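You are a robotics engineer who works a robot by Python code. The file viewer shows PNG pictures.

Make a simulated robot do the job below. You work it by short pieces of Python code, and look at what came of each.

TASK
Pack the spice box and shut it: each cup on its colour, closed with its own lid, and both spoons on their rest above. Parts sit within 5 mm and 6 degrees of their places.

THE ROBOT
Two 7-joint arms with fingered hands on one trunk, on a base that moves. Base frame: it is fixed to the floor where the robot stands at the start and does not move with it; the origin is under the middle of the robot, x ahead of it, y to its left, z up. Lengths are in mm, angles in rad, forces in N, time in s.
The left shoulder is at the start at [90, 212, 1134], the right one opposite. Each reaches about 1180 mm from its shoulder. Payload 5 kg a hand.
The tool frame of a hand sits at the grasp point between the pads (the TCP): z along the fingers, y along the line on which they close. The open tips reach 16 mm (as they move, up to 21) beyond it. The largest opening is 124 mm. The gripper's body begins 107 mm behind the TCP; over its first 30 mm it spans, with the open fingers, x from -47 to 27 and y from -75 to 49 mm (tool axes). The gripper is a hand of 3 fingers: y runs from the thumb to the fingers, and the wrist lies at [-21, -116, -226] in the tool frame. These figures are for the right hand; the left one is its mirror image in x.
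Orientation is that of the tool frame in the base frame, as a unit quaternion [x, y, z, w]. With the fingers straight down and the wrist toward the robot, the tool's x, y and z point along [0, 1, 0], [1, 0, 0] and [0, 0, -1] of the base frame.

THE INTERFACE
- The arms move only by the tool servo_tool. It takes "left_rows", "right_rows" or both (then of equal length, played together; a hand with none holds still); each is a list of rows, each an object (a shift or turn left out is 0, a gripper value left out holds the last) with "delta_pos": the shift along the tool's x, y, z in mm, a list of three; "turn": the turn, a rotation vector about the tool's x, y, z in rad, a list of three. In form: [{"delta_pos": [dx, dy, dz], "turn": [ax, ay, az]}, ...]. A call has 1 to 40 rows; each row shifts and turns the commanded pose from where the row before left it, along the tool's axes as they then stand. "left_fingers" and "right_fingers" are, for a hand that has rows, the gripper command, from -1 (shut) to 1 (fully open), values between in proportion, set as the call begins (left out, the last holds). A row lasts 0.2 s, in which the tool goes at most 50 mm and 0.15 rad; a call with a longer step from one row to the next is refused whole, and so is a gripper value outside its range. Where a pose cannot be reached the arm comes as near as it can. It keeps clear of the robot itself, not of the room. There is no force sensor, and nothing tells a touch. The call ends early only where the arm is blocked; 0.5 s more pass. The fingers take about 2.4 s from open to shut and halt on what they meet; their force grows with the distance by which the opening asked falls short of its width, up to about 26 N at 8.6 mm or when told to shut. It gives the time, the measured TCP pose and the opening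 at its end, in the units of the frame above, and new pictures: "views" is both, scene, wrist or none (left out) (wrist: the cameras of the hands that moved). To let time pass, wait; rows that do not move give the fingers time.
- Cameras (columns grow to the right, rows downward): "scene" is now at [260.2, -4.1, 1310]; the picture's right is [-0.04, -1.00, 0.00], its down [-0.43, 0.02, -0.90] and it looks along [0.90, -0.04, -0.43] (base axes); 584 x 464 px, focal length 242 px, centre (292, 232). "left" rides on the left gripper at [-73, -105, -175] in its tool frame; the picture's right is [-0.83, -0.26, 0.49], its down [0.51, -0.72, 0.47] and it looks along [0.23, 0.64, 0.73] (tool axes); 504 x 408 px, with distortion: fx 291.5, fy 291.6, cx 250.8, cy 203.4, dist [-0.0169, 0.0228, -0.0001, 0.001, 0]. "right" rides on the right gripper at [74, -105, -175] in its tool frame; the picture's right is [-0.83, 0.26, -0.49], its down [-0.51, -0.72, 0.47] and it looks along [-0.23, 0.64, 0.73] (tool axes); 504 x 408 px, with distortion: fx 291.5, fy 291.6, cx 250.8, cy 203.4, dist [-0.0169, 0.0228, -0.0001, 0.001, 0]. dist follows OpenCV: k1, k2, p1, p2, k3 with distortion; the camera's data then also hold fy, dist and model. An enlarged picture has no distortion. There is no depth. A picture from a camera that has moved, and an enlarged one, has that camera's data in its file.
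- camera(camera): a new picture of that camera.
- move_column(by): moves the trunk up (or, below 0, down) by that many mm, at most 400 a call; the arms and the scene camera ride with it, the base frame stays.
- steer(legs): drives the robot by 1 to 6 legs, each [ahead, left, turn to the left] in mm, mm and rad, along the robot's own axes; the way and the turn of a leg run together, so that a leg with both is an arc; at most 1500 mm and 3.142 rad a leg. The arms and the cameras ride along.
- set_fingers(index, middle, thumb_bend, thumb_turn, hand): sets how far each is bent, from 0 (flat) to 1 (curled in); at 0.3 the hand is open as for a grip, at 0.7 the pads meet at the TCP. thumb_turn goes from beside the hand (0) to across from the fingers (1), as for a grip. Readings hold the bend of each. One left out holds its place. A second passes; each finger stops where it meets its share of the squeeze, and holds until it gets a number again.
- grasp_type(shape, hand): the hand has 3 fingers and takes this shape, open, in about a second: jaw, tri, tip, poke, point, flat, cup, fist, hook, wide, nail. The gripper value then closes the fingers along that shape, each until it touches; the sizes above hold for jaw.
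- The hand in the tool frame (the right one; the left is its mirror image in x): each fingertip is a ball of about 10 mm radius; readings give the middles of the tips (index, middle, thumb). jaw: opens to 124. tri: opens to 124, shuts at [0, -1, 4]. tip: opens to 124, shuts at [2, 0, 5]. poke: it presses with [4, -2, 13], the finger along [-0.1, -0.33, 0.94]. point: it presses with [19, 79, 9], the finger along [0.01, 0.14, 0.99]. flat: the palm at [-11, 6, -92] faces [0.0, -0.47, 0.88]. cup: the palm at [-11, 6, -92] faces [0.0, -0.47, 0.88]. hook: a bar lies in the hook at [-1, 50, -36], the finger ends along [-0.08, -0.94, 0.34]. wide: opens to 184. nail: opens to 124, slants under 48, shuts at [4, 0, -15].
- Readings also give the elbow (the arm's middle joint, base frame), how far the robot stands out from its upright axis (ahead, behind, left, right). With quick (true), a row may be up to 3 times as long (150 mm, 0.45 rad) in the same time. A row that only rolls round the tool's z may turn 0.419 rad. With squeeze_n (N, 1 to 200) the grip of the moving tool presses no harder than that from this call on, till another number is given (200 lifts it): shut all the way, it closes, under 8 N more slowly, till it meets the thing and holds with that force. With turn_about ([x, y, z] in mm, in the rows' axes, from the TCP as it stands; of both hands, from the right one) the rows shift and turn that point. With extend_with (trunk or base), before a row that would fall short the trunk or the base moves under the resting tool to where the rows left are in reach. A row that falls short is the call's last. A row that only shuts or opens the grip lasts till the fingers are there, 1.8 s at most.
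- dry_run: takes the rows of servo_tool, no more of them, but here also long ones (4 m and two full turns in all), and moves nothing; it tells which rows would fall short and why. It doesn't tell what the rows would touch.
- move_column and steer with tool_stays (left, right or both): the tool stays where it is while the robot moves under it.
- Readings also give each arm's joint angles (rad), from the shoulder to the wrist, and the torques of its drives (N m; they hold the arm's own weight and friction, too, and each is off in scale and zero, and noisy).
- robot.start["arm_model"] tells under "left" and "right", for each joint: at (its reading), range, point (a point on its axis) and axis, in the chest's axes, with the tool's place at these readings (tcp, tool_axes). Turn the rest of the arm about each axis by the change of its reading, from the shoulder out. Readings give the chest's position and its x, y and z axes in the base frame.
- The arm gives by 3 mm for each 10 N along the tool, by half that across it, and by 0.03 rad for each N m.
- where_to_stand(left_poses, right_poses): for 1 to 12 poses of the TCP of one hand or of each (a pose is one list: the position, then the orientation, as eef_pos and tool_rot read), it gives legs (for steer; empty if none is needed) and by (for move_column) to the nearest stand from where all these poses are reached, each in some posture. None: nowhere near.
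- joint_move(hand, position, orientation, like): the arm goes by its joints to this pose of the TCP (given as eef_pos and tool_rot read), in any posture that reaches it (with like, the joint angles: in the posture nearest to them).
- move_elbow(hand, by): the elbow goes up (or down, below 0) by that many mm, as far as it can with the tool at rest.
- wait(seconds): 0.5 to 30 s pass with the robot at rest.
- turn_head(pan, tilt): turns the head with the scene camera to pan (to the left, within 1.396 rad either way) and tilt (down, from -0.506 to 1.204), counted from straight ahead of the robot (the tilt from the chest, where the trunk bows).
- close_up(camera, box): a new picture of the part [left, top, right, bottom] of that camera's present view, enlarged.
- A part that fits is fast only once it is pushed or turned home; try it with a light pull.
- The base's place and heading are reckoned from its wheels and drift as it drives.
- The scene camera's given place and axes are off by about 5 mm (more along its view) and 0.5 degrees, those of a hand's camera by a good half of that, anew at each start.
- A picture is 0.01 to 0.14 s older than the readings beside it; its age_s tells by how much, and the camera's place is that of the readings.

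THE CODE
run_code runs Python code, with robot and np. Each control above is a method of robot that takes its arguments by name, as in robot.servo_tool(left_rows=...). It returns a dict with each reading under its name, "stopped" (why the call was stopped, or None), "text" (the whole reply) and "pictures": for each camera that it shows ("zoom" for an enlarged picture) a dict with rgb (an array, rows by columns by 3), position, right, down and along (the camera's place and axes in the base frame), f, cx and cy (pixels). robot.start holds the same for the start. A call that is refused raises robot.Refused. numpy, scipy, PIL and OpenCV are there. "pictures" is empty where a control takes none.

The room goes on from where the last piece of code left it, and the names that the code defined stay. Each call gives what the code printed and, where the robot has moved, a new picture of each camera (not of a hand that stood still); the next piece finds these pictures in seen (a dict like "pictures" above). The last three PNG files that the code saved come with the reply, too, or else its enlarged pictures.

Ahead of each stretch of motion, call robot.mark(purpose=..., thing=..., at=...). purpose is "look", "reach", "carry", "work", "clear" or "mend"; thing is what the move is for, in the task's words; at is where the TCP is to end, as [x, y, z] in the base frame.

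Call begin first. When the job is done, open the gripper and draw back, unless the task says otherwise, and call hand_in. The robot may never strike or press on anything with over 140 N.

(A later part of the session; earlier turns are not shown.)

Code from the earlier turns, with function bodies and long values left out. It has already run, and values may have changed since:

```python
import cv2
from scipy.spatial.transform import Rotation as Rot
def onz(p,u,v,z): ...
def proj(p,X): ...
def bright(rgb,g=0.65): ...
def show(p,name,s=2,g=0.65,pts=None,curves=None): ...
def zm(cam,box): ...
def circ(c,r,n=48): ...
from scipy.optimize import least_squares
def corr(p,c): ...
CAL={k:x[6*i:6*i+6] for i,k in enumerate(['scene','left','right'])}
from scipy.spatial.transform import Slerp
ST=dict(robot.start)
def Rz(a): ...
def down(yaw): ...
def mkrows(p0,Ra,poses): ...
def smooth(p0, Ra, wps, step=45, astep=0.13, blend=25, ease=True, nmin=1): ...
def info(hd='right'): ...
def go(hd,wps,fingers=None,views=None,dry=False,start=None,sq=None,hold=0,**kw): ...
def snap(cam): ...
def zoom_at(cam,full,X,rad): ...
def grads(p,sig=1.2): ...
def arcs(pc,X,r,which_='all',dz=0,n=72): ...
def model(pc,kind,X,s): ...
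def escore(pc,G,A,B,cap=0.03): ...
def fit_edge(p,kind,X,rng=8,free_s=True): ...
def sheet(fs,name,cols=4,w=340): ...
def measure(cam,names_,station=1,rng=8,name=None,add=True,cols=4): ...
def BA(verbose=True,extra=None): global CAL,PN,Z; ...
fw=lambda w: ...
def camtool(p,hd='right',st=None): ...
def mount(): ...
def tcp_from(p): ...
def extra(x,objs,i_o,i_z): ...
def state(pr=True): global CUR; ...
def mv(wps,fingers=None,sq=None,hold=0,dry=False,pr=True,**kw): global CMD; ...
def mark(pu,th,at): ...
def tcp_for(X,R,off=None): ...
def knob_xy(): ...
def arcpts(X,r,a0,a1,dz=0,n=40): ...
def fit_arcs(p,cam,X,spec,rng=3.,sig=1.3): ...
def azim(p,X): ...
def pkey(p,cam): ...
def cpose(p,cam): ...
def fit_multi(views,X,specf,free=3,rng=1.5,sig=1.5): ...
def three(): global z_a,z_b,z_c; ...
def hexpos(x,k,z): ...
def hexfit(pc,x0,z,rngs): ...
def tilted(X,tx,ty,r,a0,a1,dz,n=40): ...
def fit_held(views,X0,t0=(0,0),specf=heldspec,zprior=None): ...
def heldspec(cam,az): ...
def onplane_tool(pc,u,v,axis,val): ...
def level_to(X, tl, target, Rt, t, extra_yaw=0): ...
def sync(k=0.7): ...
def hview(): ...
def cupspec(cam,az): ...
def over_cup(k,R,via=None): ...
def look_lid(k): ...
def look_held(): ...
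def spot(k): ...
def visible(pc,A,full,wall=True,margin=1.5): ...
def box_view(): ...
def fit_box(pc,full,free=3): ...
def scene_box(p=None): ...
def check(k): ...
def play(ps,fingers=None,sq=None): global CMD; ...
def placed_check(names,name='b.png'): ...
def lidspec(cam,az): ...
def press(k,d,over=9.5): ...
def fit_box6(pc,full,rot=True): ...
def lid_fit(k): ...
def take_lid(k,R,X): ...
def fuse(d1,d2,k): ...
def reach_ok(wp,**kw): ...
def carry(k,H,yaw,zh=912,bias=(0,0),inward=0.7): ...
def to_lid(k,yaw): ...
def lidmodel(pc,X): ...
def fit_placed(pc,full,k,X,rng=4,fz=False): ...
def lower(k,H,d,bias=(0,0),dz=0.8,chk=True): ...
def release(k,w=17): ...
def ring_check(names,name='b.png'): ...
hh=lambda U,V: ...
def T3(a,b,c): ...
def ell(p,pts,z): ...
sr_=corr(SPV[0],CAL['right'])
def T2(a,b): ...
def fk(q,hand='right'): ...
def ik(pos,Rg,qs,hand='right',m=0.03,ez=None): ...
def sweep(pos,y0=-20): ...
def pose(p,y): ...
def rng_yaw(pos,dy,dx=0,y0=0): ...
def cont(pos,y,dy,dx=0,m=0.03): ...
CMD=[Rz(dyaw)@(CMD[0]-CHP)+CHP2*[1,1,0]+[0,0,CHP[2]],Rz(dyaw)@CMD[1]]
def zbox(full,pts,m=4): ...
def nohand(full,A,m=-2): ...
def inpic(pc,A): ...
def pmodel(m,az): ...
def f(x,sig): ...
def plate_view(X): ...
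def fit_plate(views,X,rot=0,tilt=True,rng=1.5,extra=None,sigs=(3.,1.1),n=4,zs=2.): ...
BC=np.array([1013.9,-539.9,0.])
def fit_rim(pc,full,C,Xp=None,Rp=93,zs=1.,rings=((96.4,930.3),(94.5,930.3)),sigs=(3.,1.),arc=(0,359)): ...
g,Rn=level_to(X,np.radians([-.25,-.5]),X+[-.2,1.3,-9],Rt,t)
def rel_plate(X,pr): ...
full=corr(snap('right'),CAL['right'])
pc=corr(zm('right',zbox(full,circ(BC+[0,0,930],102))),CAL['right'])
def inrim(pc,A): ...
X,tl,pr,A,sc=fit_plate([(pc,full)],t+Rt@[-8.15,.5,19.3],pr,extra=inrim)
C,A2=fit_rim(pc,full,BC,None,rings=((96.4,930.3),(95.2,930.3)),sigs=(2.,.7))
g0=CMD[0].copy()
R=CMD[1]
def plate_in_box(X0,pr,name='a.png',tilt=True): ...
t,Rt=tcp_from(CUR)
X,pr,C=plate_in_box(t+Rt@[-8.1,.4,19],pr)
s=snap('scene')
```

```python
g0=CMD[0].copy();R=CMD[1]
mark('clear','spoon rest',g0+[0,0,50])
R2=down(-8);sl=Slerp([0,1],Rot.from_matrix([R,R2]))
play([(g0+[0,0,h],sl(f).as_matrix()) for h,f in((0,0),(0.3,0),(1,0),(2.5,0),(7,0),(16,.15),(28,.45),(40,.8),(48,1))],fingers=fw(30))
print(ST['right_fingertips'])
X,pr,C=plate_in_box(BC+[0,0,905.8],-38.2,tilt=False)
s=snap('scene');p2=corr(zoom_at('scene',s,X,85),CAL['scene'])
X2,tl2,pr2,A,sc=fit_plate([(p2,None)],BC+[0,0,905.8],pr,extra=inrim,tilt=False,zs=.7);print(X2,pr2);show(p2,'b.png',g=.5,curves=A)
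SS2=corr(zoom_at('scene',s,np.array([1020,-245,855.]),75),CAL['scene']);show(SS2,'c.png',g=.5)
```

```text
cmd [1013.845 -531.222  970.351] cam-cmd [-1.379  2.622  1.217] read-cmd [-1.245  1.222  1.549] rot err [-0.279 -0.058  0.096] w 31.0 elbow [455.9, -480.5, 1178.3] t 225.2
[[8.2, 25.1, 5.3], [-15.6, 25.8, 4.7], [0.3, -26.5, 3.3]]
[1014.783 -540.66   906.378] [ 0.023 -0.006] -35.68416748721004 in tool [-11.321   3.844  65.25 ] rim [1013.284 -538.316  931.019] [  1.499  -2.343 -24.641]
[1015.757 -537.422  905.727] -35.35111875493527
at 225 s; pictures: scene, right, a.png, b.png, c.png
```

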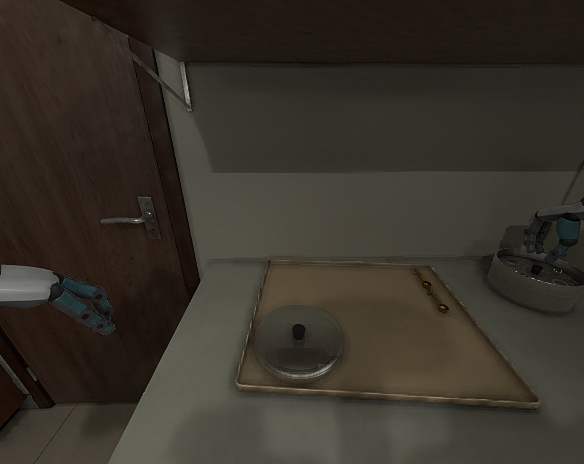

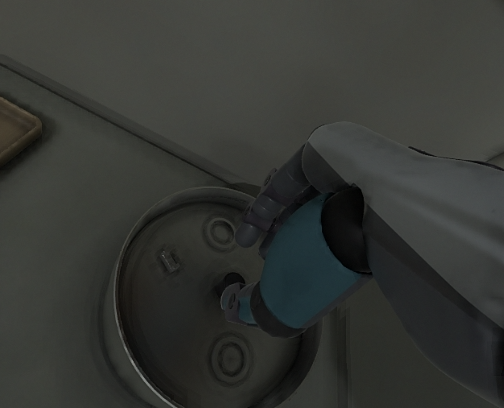

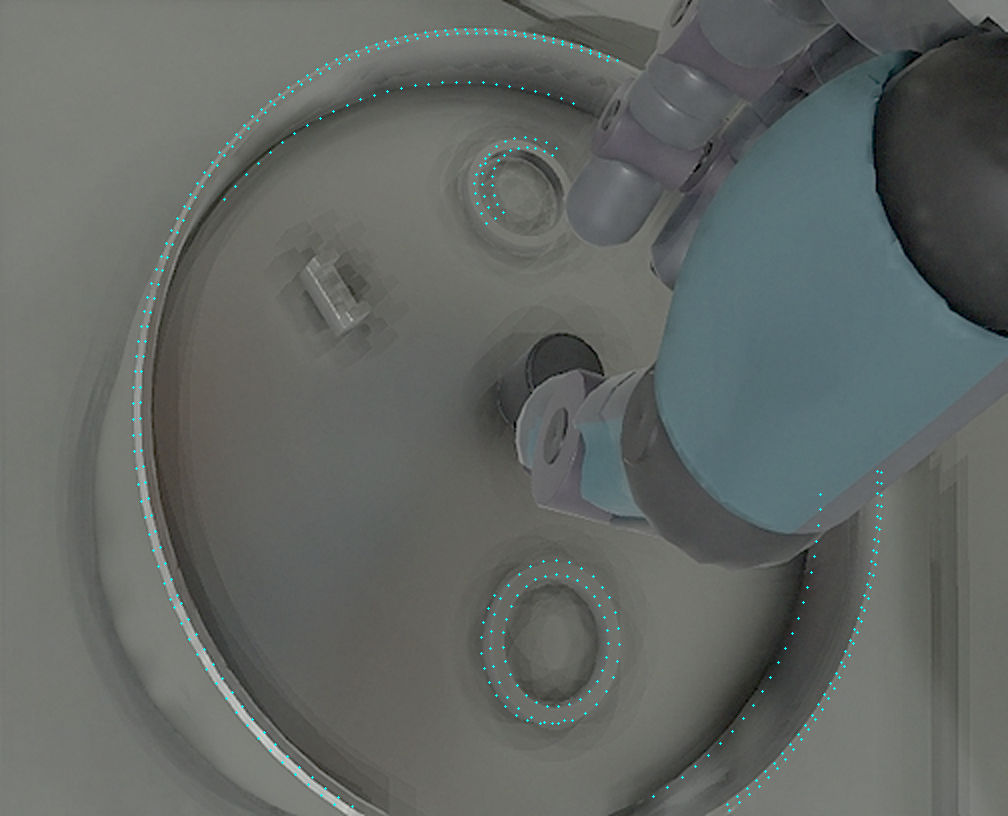

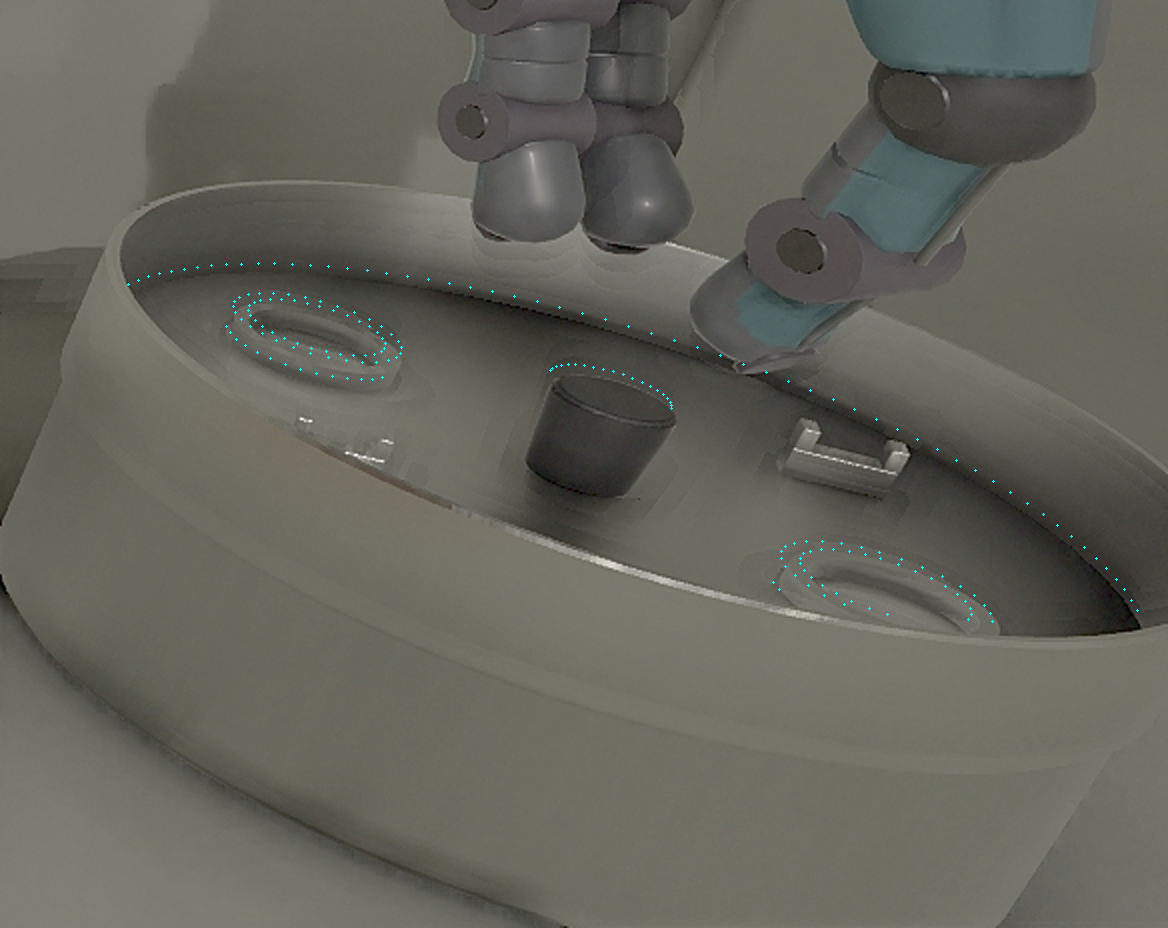

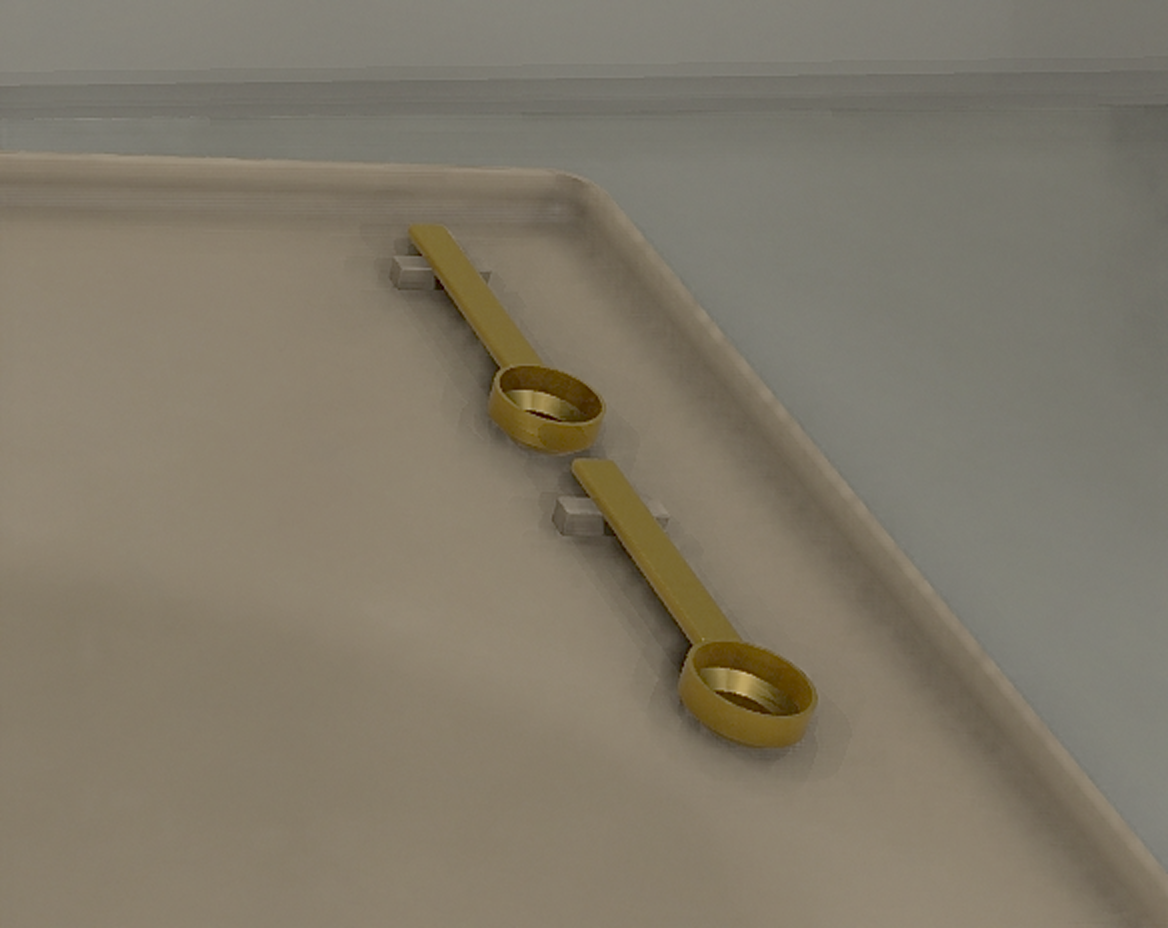

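```python
def showc(p,name,curves=None,pts=None,clip=4.):
    q=dict(p);im=bright(p['rgb'],.6);lab=cv2.cvtColor(im,cv2.COLOR_RGB2LAB)
    lab[...,0]=cv2.createCLAHE(clipLimit=clip,tileGridSize=(4,4)).apply(lab[...,0]);q['rgb']=cv2.cvtColor(lab,cv2.COLOR_LAB2RGB);show(q,name,g=1.,curves=curves,pts=pts)
def prot(u,v,z,X,pr): return np.array(X)+Rz(pr-6.7)@np.array([u,v,0.])+[0,0,z]
def pcurves(X,pr):
    cs=[circ(np.array(X)+[0,0,21.5],10.6,16)]
    for sg in(1,-1):
        c=prot(-30.1*sg,-48*sg,5,X,pr);cs+=[circ(c,16.5,20),circ(c,13.4,20)]
        cs.append(np.array([prot(sg*u,sg*(-48+v),11,X,pr) for u in(29.2,35) for v in(-8.8,-6.2,6.2,8.8)]))
    return cs
XP=np.array([1013.5,-538.8,904.8]);PR=-38.
full=corr(snap('right'),CAL['right']);pc=corr(zm('right',zbox(full,circ(XP+[0,0,5],75))),CAL['right']);showc(pc,'a.png',pcurves(XP,PR))
s=snap('scene');p2=corr(zoom_at('scene',s,XP+[0,0,10],62),CAL['scene']);showc(p2,'b.png',pcurves(XP,PR))
```

```text
at 225 s; pictures: a.png, b.png
```

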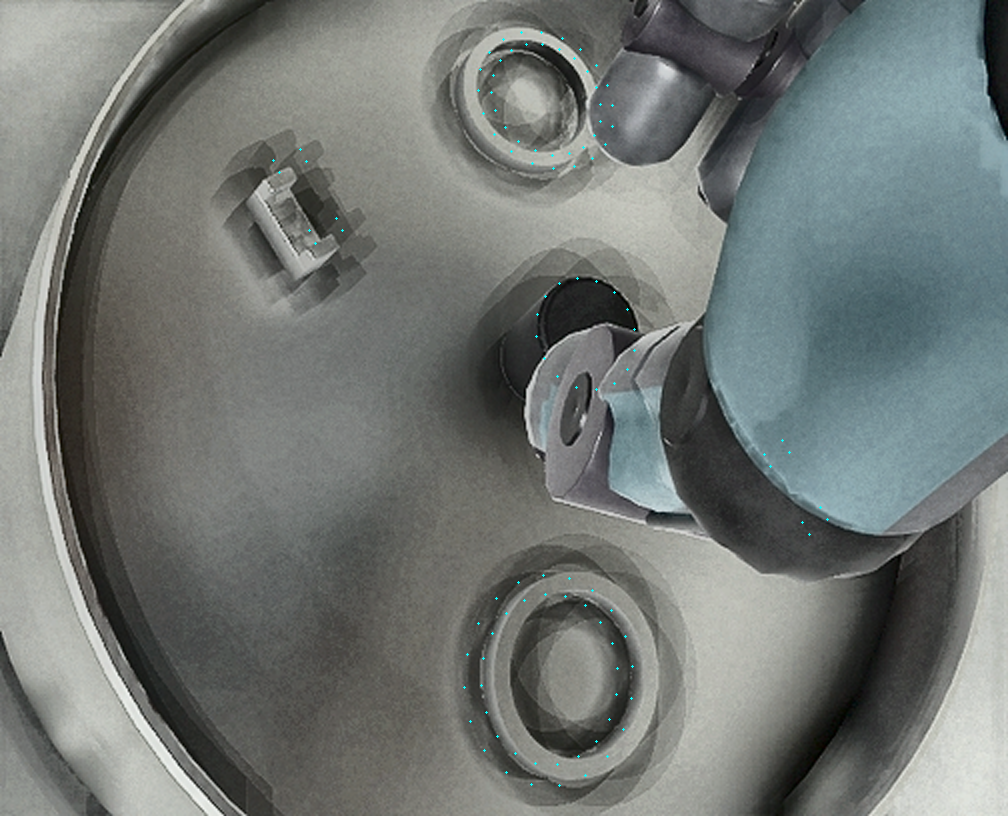

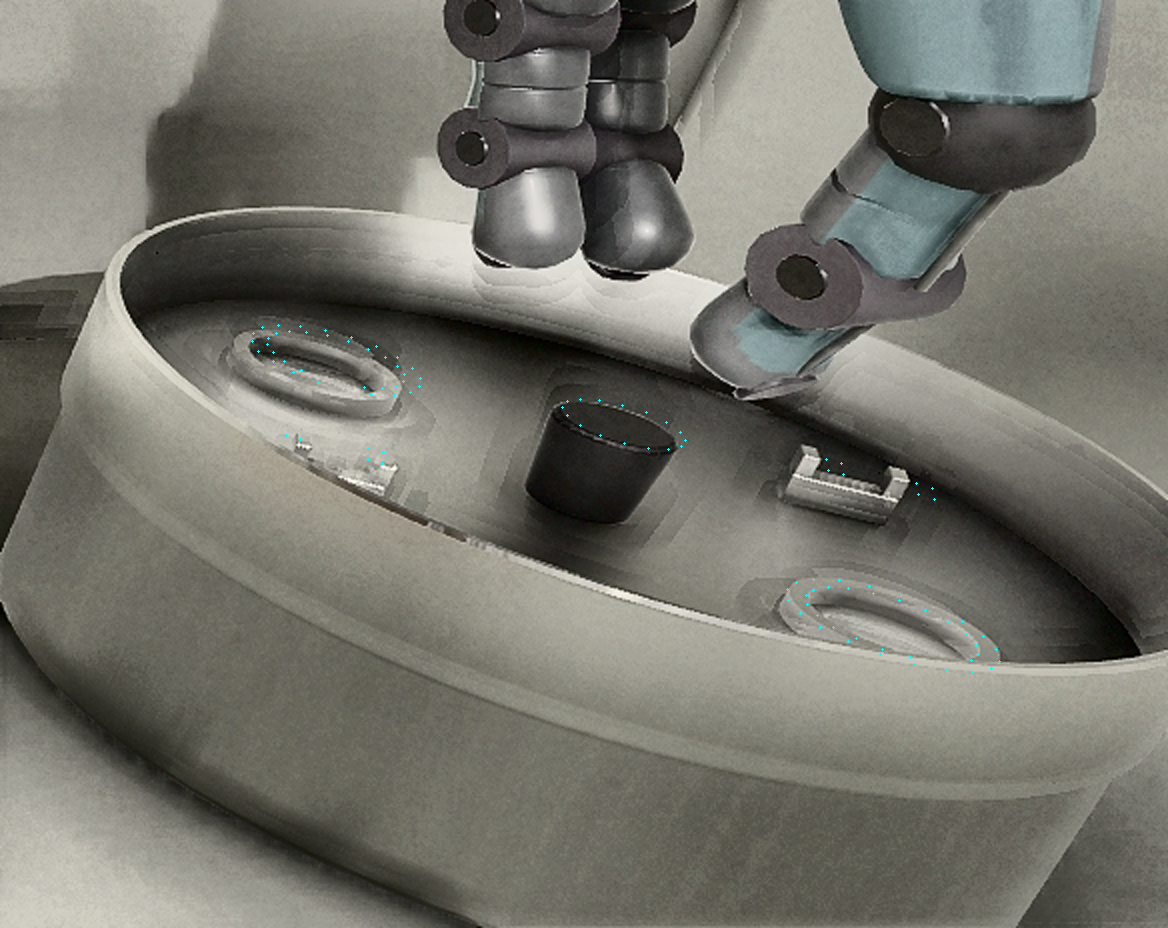

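```python
def fit_pts(p,obs,X0,pr0,zs=1.):
    def f(x):
        W=np.array([prot(*m,x[:3],x[3]) for m,_ in obs]);q=proj(p,W)
        return np.r_[(q-np.array([hh(*o) for _,o in obs])).ravel(),(x[2]-X0[2])/zs*.7]
    o=least_squares(f,np.r_[X0,pr0]);return o.x,np.round(o.fun,1)
print(fit_pts(pc,[((30.1,48,5),(530,93)),((-30.1,-48,5),(571,676)),((-32.1,55.5,11),(281,176)),((-32.1,40.5,11),(323,247)),((0,0,21.5),(588,326))],XP,-34))
print(fit_pts(p2,[((30.1,48,5),(316,366)),((-30.1,-48,5),(890,620)),((32.1,-40.5,11),(809,449)),((32.1,-55.5,11),(898,472)),((0,0,21.5),(616,426))],XP,-34))
# spoon model: bowl rim centre, heading; handle edges
def smodel(m,az):
    rb,L,w,hz=m;Ls=[arcpts([0,0,0],rb,30,330,0,40),arcpts([0,0,0],rb-1,30,330,0,40)]
    s=np.linspace(16,L-2,30)
    for sg in(1,-1):
        a=np.stack([s,sg*w/2+0*s,hz+0*s],1);Ls.append((a,a+[.02,0,0]))
    v=np.linspace(-w/2+1,w/2-1,8);a=np.stack([L+0*v,v,hz+0*v],1);Ls.append((a,a+[0,.02,0]))
    return np.vstack([a for a,b in Ls]),np.vstack([b for a,b in Ls])
for p,nm,pts in((SS2,'sc',dict(fb=(548,394),nb=(750,678),ftl=(411,225),ftr=(443,225),ntl=(574,460),ntr=(613,460))),(sr_,'hand',dict(fb=(456,293),nb=(533,699),ftl=(387,50),ftr=(426,56),ntl=(449,382),ntr=(494,388)))):
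    print(nm,{k:np.round(onz(p,*hh(*v),855.3 if 'b' in k else 854.5)[:2],1).tolist() for k,v in pts.items()})
```

```text
(array([1013.89 , -538.96 ,  905.113,  -34.065]), array([ 1.4,  0.4,  0.8, -1.6, -0.8,  0.2, -1.3, -1. ,  0.1,  2.2,  0.2]))
(array([1015.806, -539.657,  903.605,  -33.199]), array([-0.3, -2.3,  2.2, -1.2, -0.7,  2.9, -0.9,  2.1, -0.5, -1.9, -0.8]))
sc {'fb': [1046.7, -251.3], 'nb': [947.2, -239.6], 'ftl': [1121.9, -256.2], 'ftr': [1121.3, -264.9], 'ntl': [1022.4, -244.0], 'ntr': [1021.8, -253.4]}
hand {'fb': [1046.8, -252.7], 'nb': [947.3, -240.1], 'ftl': [1121.7, -256.7], 'ftr': [1122.6, -266.6], 'ntl': [1022.7, -244.7], 'ntr': [1022.0, -254.6]}
at 225 s; pictures: none, as the robot has not moved
```

```python
XP=np.array([1014.0,-539.2,904.6]);PR=-33.9
SP={'near':(np.array([947.2,-239.8,855.4]),-7.1),'far':(np.array([1046.7,-252.,855.4]),-6.9)}
SG=38.
def to_spoon(k,hov=30):
    b,h=SP[k];R=down(h-90);g=b+Rz(h)@[SG,0,0];g[2]=845.4+16.8-1.
    sl=Slerp([0,1],Rot.from_matrix([CMD[1],R]))
    a=CMD[0]+(g-CMD[0])*.4;a[2]=972
    wp=[(a,sl(.45).as_matrix()),(g+[0,0,hov+32],R),(g+[0,0,hov],R)]
    assert reach_ok(wp+[(g,R)],step=40,blend=28)
    mark('reach',k+' spoon',g)
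    mv(wp,fingers=fw(20),step=40,blend=28);print(ST['right_joint angles'],ST['stands out'],ST['right_fingertips'])
    return g
SM=np.array([12.8,75.6,9.7,-1.0])
def scurves(b,h,Q=np.eye(3)):
    A,B=smodel(SM,0);return [A@(Q@Rz(h)).T+b]
def spoon_view(b,h):
    full=corr(snap('right'),CAL['right']);return corr(zm('right',zbox(full,scurves(b,h)[0],14)),CAL['right']),full
g=to_spoon('near')
b,h=SP['near'];pc,full=spoon_view(b,h);show(pc,'a.png',g=.5,curves=scurves(b,h))
s=snap('scene');p2=corr(zoom_at('scene',s,b+[35,0,10],45),CAL['scene']);show(p2,'b.png',g=.5,curves=scurves(b,h))
```

```text
cmd [ 984.909 -244.497  891.2  ] cam-cmd [-0.471  1.137  0.33 ] read-cmd [-1.009  0.697  1.4  ] rot err [ 0.106 -0.032 -0.147] w 19.4 elbow [626.8, -372.3, 1226.4] t 228.6
[-0.656, 2.255, 1.061, 1.667, 1.328, -1.791, 2.409] [866.0, 289.0, 775.0, 656.0] [[7.2, 19.1, 4.7], [-15.9, 19.9, 5.6], [0.4, -20.7, 4.9]]
at 229 s; pictures: scene, right, a.png, b.png
```

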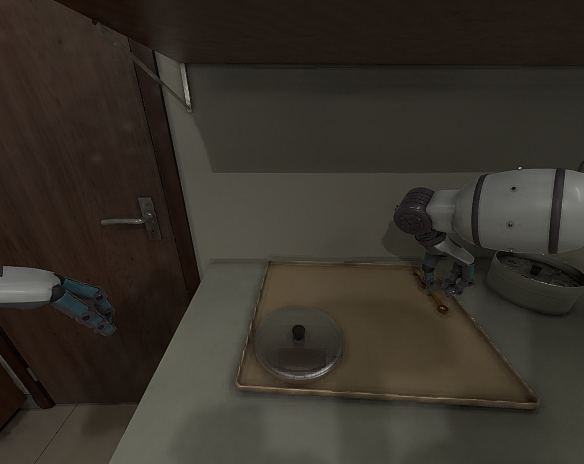

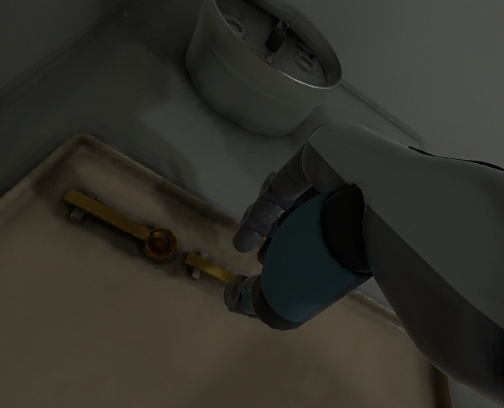

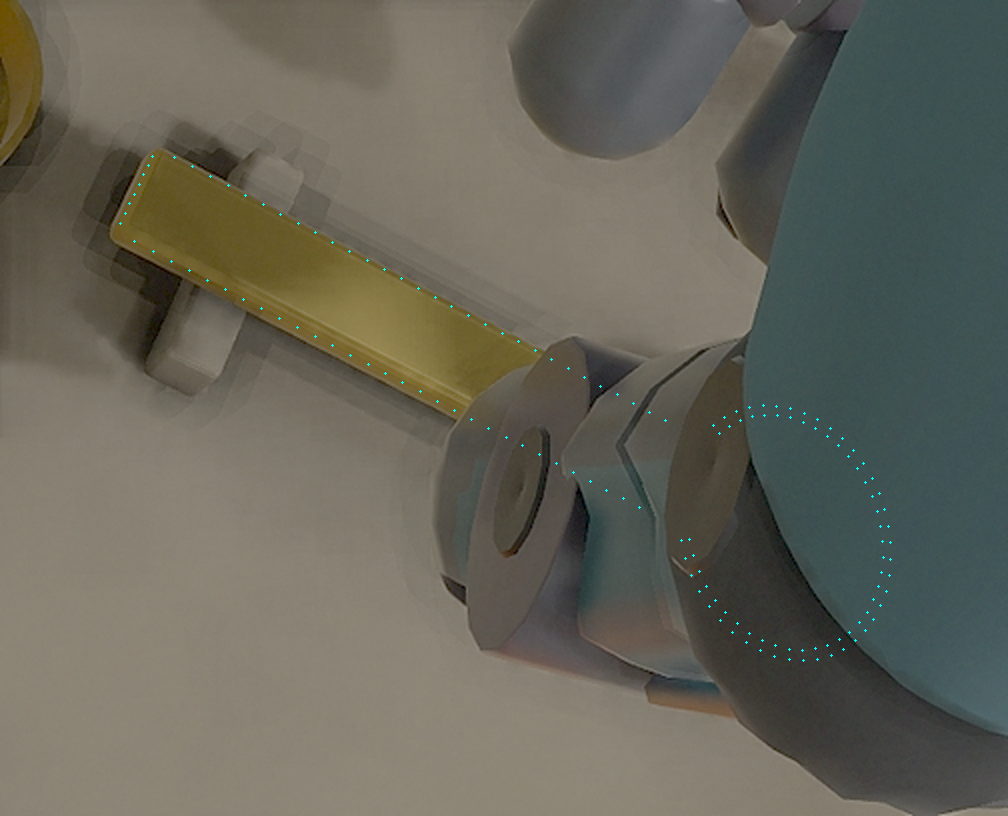

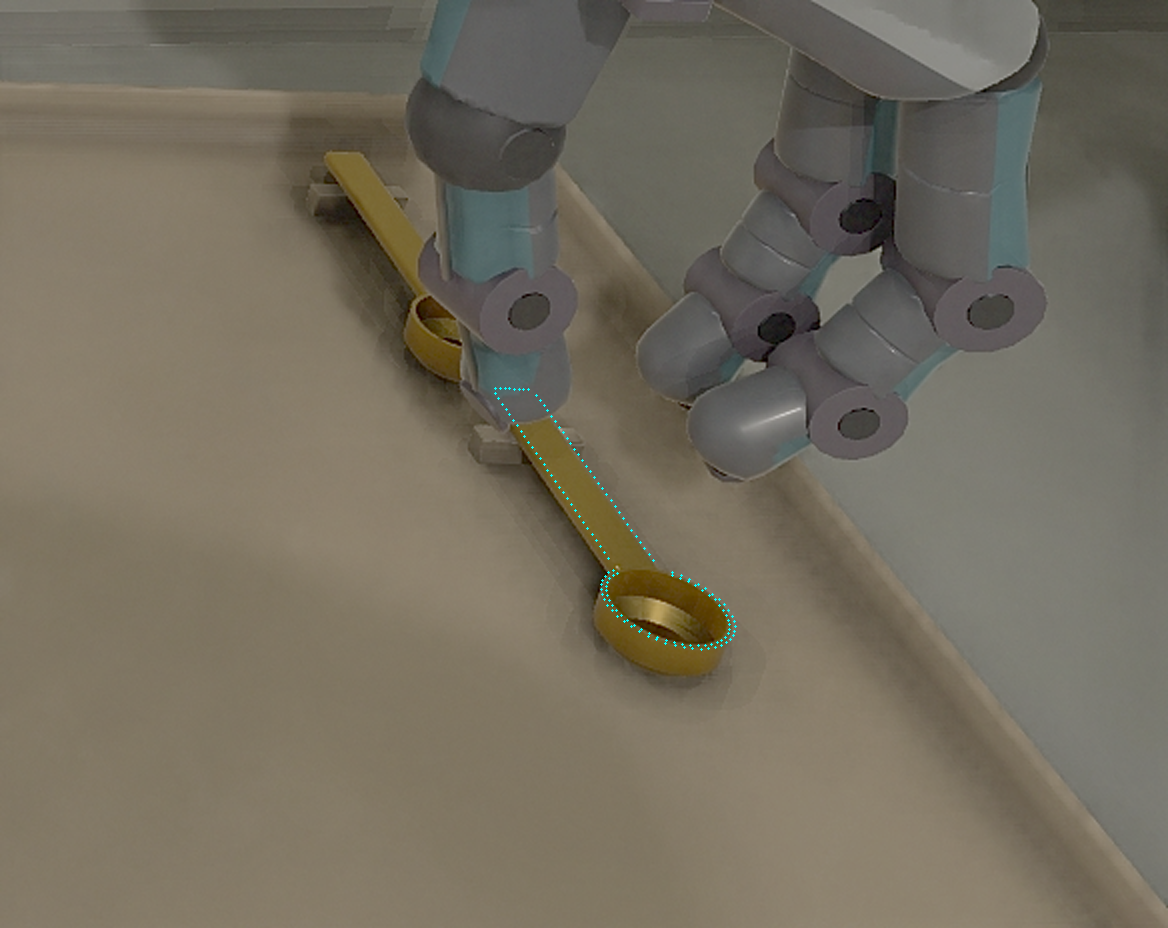

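```python
bf,hf=SP['far'];pf,full=spoon_view(bf,hf);show(pf,'a.png',g=.45,curves=scurves(bf,hf))
pz=corr(zm('right',[140,215,225,285]),CAL['right']);show(pz,'b.png',g=.45)
print(pf['position'])
```

```text
[1068.328 -146.533 1071.733]
at 229 s; pictures: a.png, b.png
```

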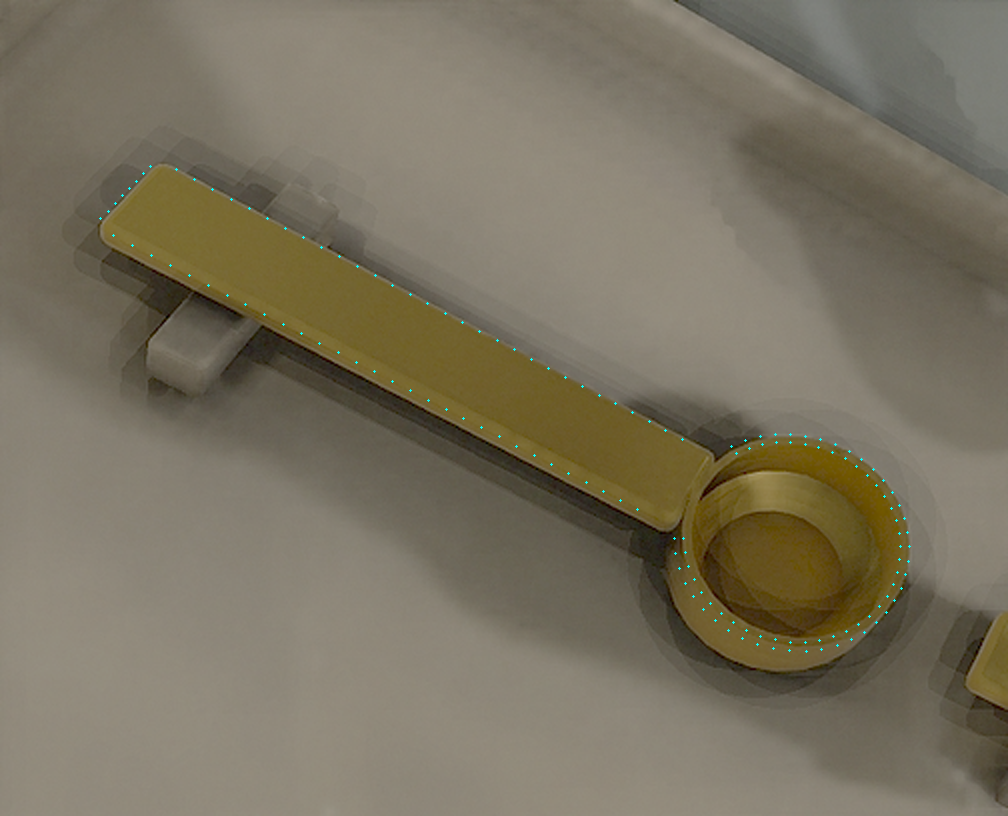

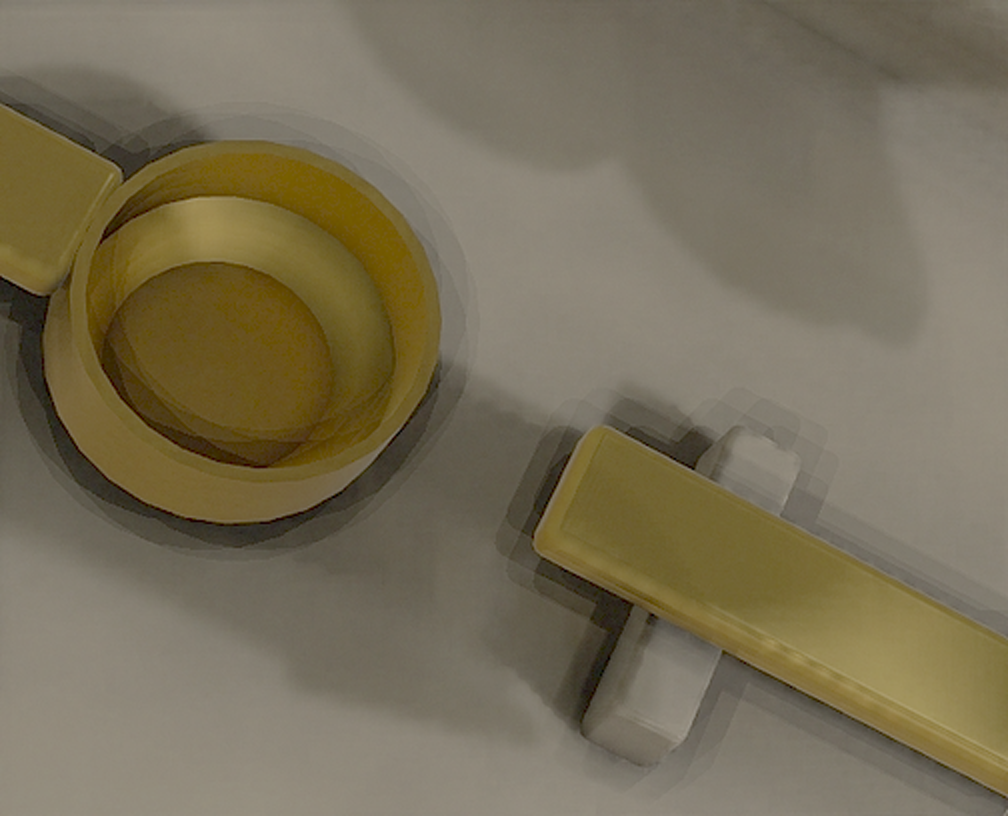

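```python
SM=np.array([12.4,75.2,9.0,0.])
g=CMD[0]+[.5,-1.4,0];g[2]=861.1;R=CMD[1]
mv([(g+[0,0,10],R),(g,R)],step=8,blend=3)
print(ST['right_fingertips'],ST['right_joint torques'])
pc,full=spoon_view(b,h);show(pc,'a.png',g=.5,curves=scurves(b,h))
s=snap('scene');p2=corr(zoom_at('scene',s,b+[35,0,10],45),CAL['scene']);show(p2,'b.png',g=.5,curves=scurves(b,h))
```

```text
cmd [ 985.409 -245.897  861.1  ] cam-cmd [-0.57   0.011  1.469] read-cmd [0.391 1.597 1.7  ] rot err [ 0.022 -0.035 -0.158] w 19.4 elbow [634.3, -372.1, 1216.4] t 230.0
[[7.2, 19.1, 4.7], [-15.9, 19.9, 5.6], [0.4, -20.7, 4.9]] [36.81, 6.9, 18.3, -1.71, -0.93, -0.96, 0.71]
at 230 s; pictures: scene, right, a.png, b.png
```

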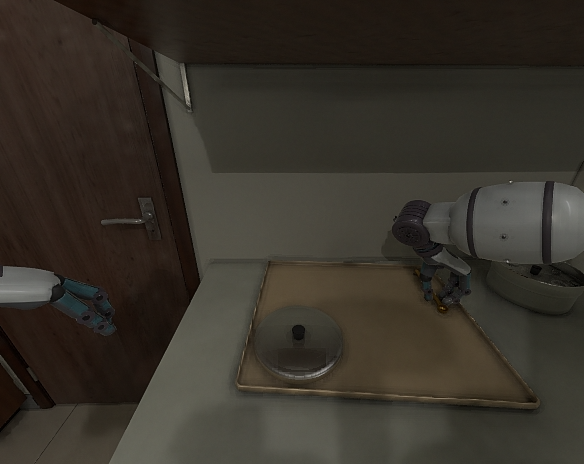

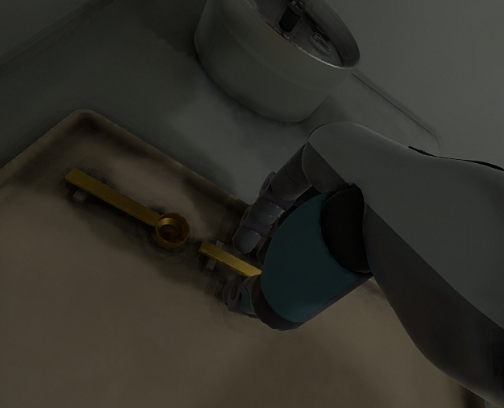

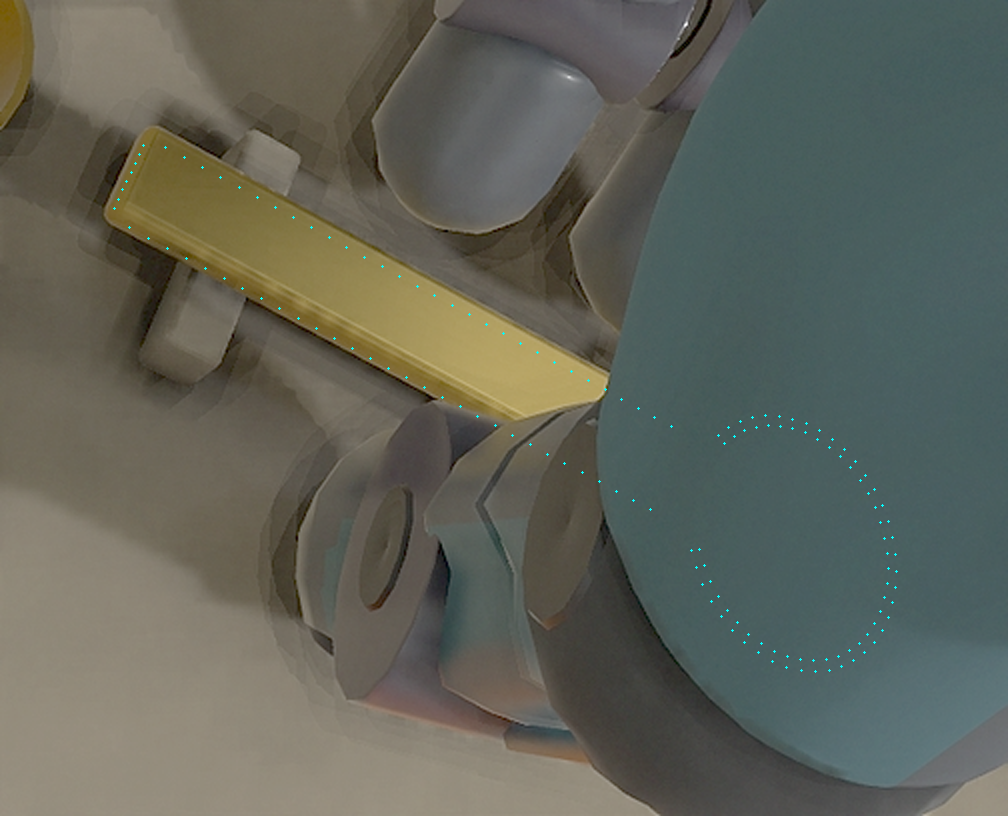

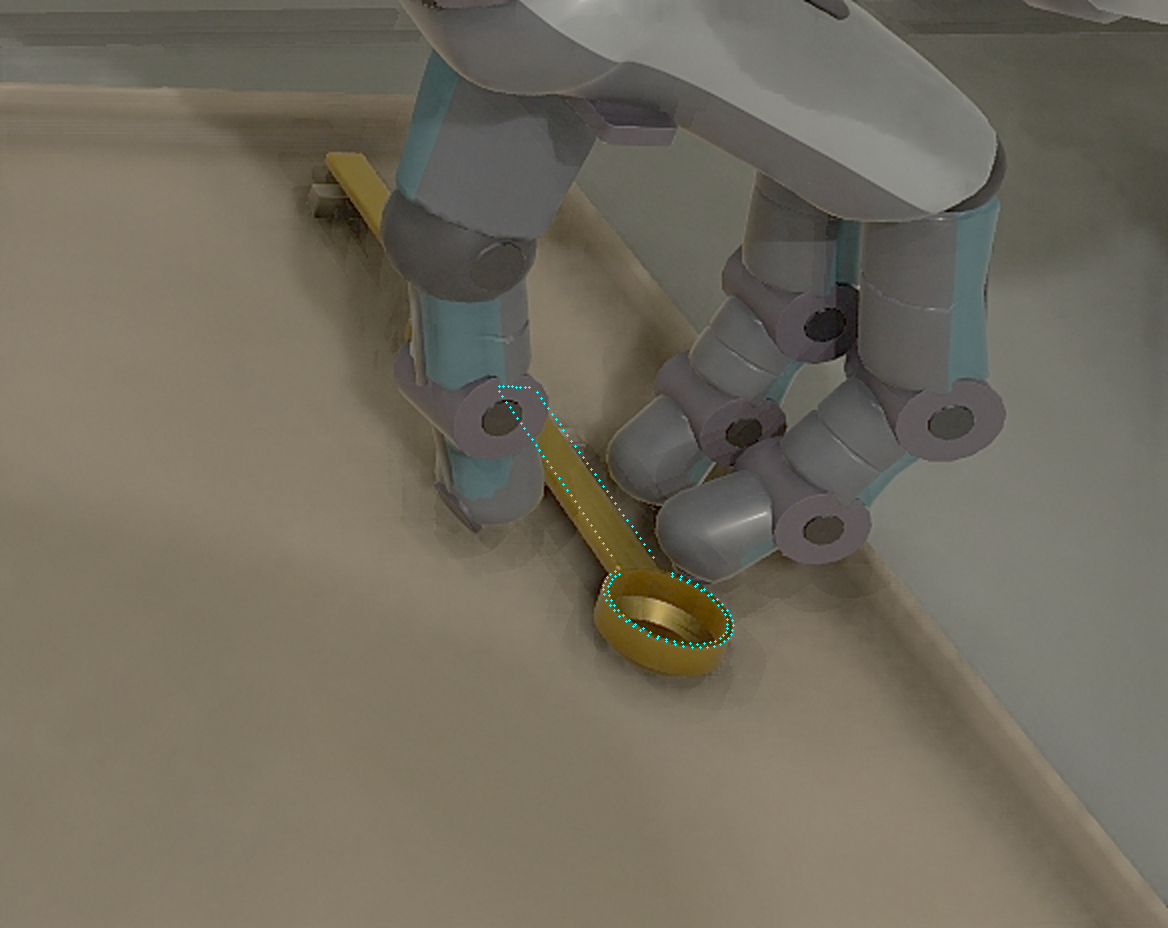

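```python
g=CMD[0]+[0,-.4,-.6];R=CMD[1]
play([(g,R)]*4,fingers=fw(1.5),sq=9)
print(ST['right_fingertips'],ST['right_bend'],ST['right_joint torques'])
pc,full=spoon_view(b,h);show(pc,'a.png',g=.5,curves=scurves(b,h))
s=snap('scene');p2=corr(zoom_at('scene',s,b+[35,0,10],45),CAL['scene']);show(p2,'b.png',g=.5,curves=scurves(b,h))
```

```text
cmd [ 985.409 -246.297  860.5  ] cam-cmd [0.391 0.491 0.713] read-cmd [-0.209  2.497  1.5  ] rot err [ 0.046 -0.117 -0.151] w 6.2 elbow [631.5, -370.7, 1217.7] t 231.3
[[9.1, 14.2, 4.9], [-16.7, 13.7, 4.4], [-0.6, -12.1, 2.9]] [0.67, 0.68, 0.69, 1.0] [36.07, 7.54, 18.66, -1.62, -0.96, -0.87, 0.69]
at 231 s; pictures: scene, right, a.png, b.png
```

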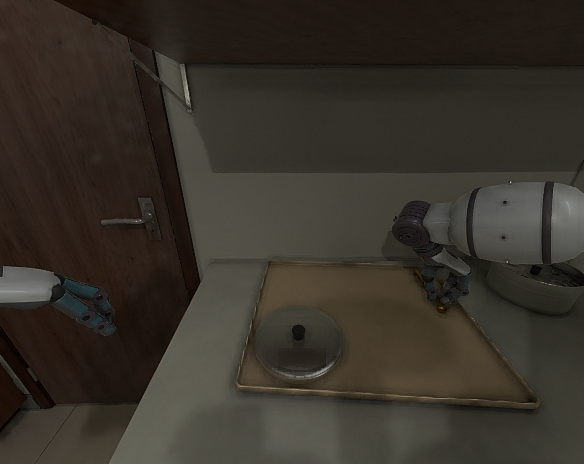

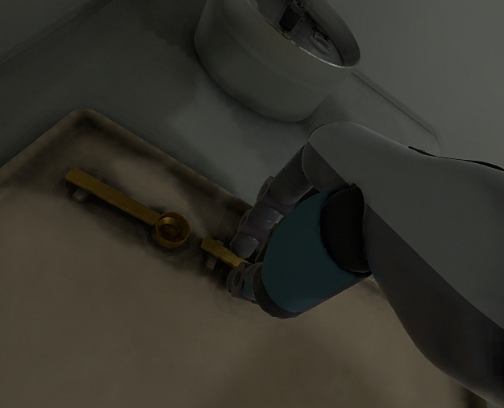

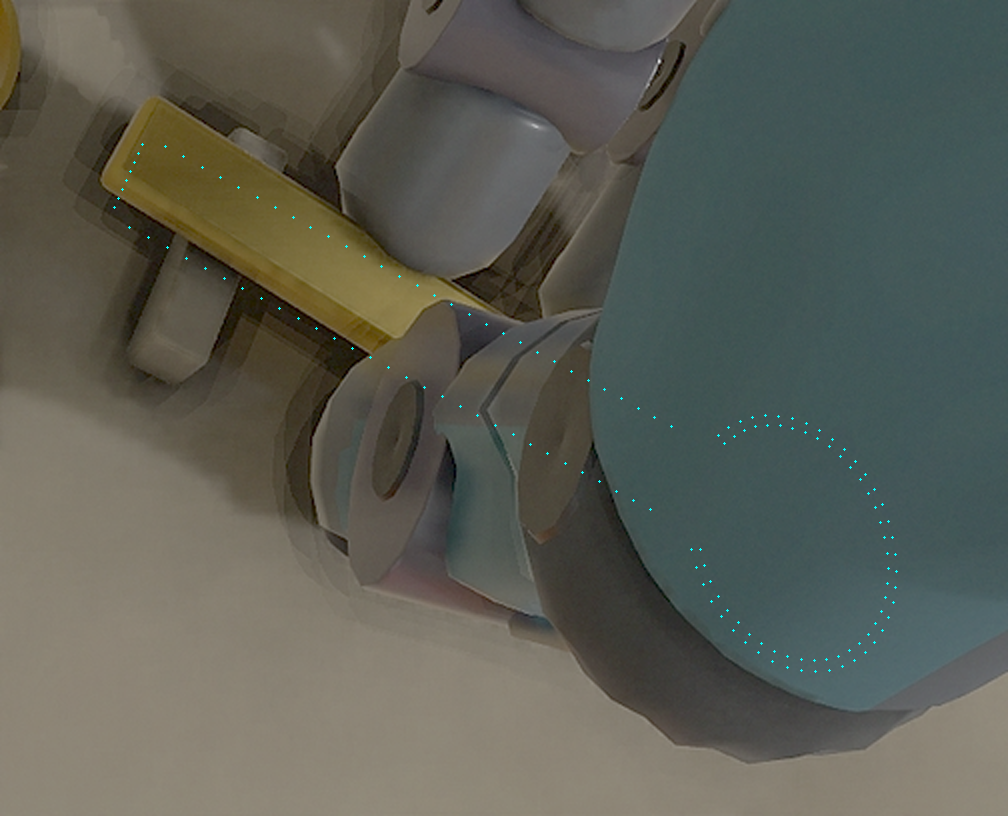

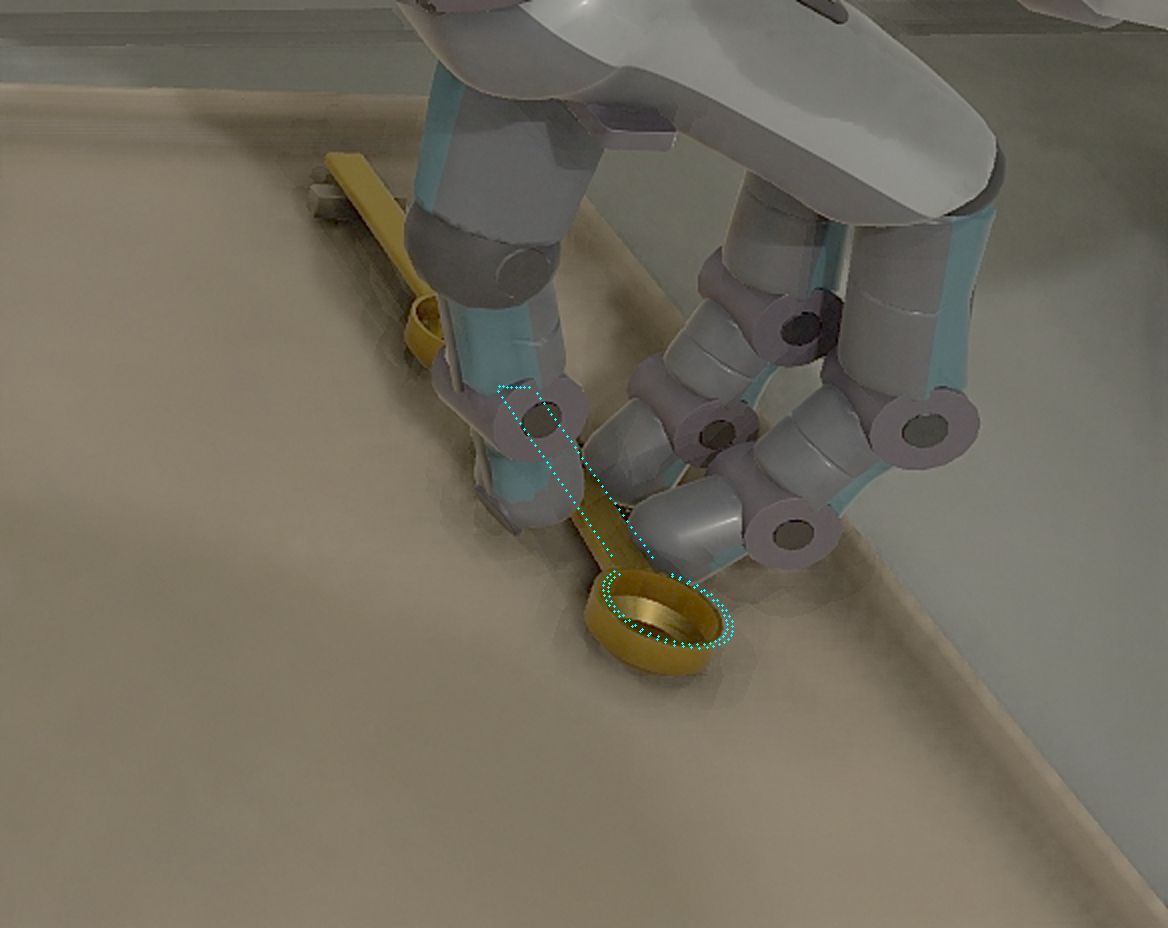

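```python
g=CMD[0].copy();R=CMD[1]
mark('carry','near spoon',prot(8,-48,17,XP,PR))
play([(g+[0,0,z],R) for z in(1,3,8,16,24,30)])
print(ST['right_fingertips'])
t,Rt=tcp_from(CUR);b0=b+[0,1.8,30];h0=-11.5
pc,full=spoon_view(b0,h0);show(pc,'a.png',g=.5,curves=scurves(b0,h0))
s=snap('scene');p2=corr(zoom_at('scene',s,b0+[35,0,10],45),CAL['scene']);show(p2,'b.png',g=.5,curves=scurves(b0,h0))
```

```text
cmd [ 985.409 -246.297  890.5  ] cam-cmd [-0.641 -0.938 -0.109] read-cmd [-1.609 -0.503 -0.4  ] rot err [ 0.107 -0.062 -0.005] w 0.4 elbow [626.8, -372.8, 1228.5] t 233.0
[[9.8, 8.1, 4.8], [-16.6, 6.5, 4.7], [-0.2, -7.6, 3.5]]
at 233 s; pictures: scene, right, a.png, b.png
```

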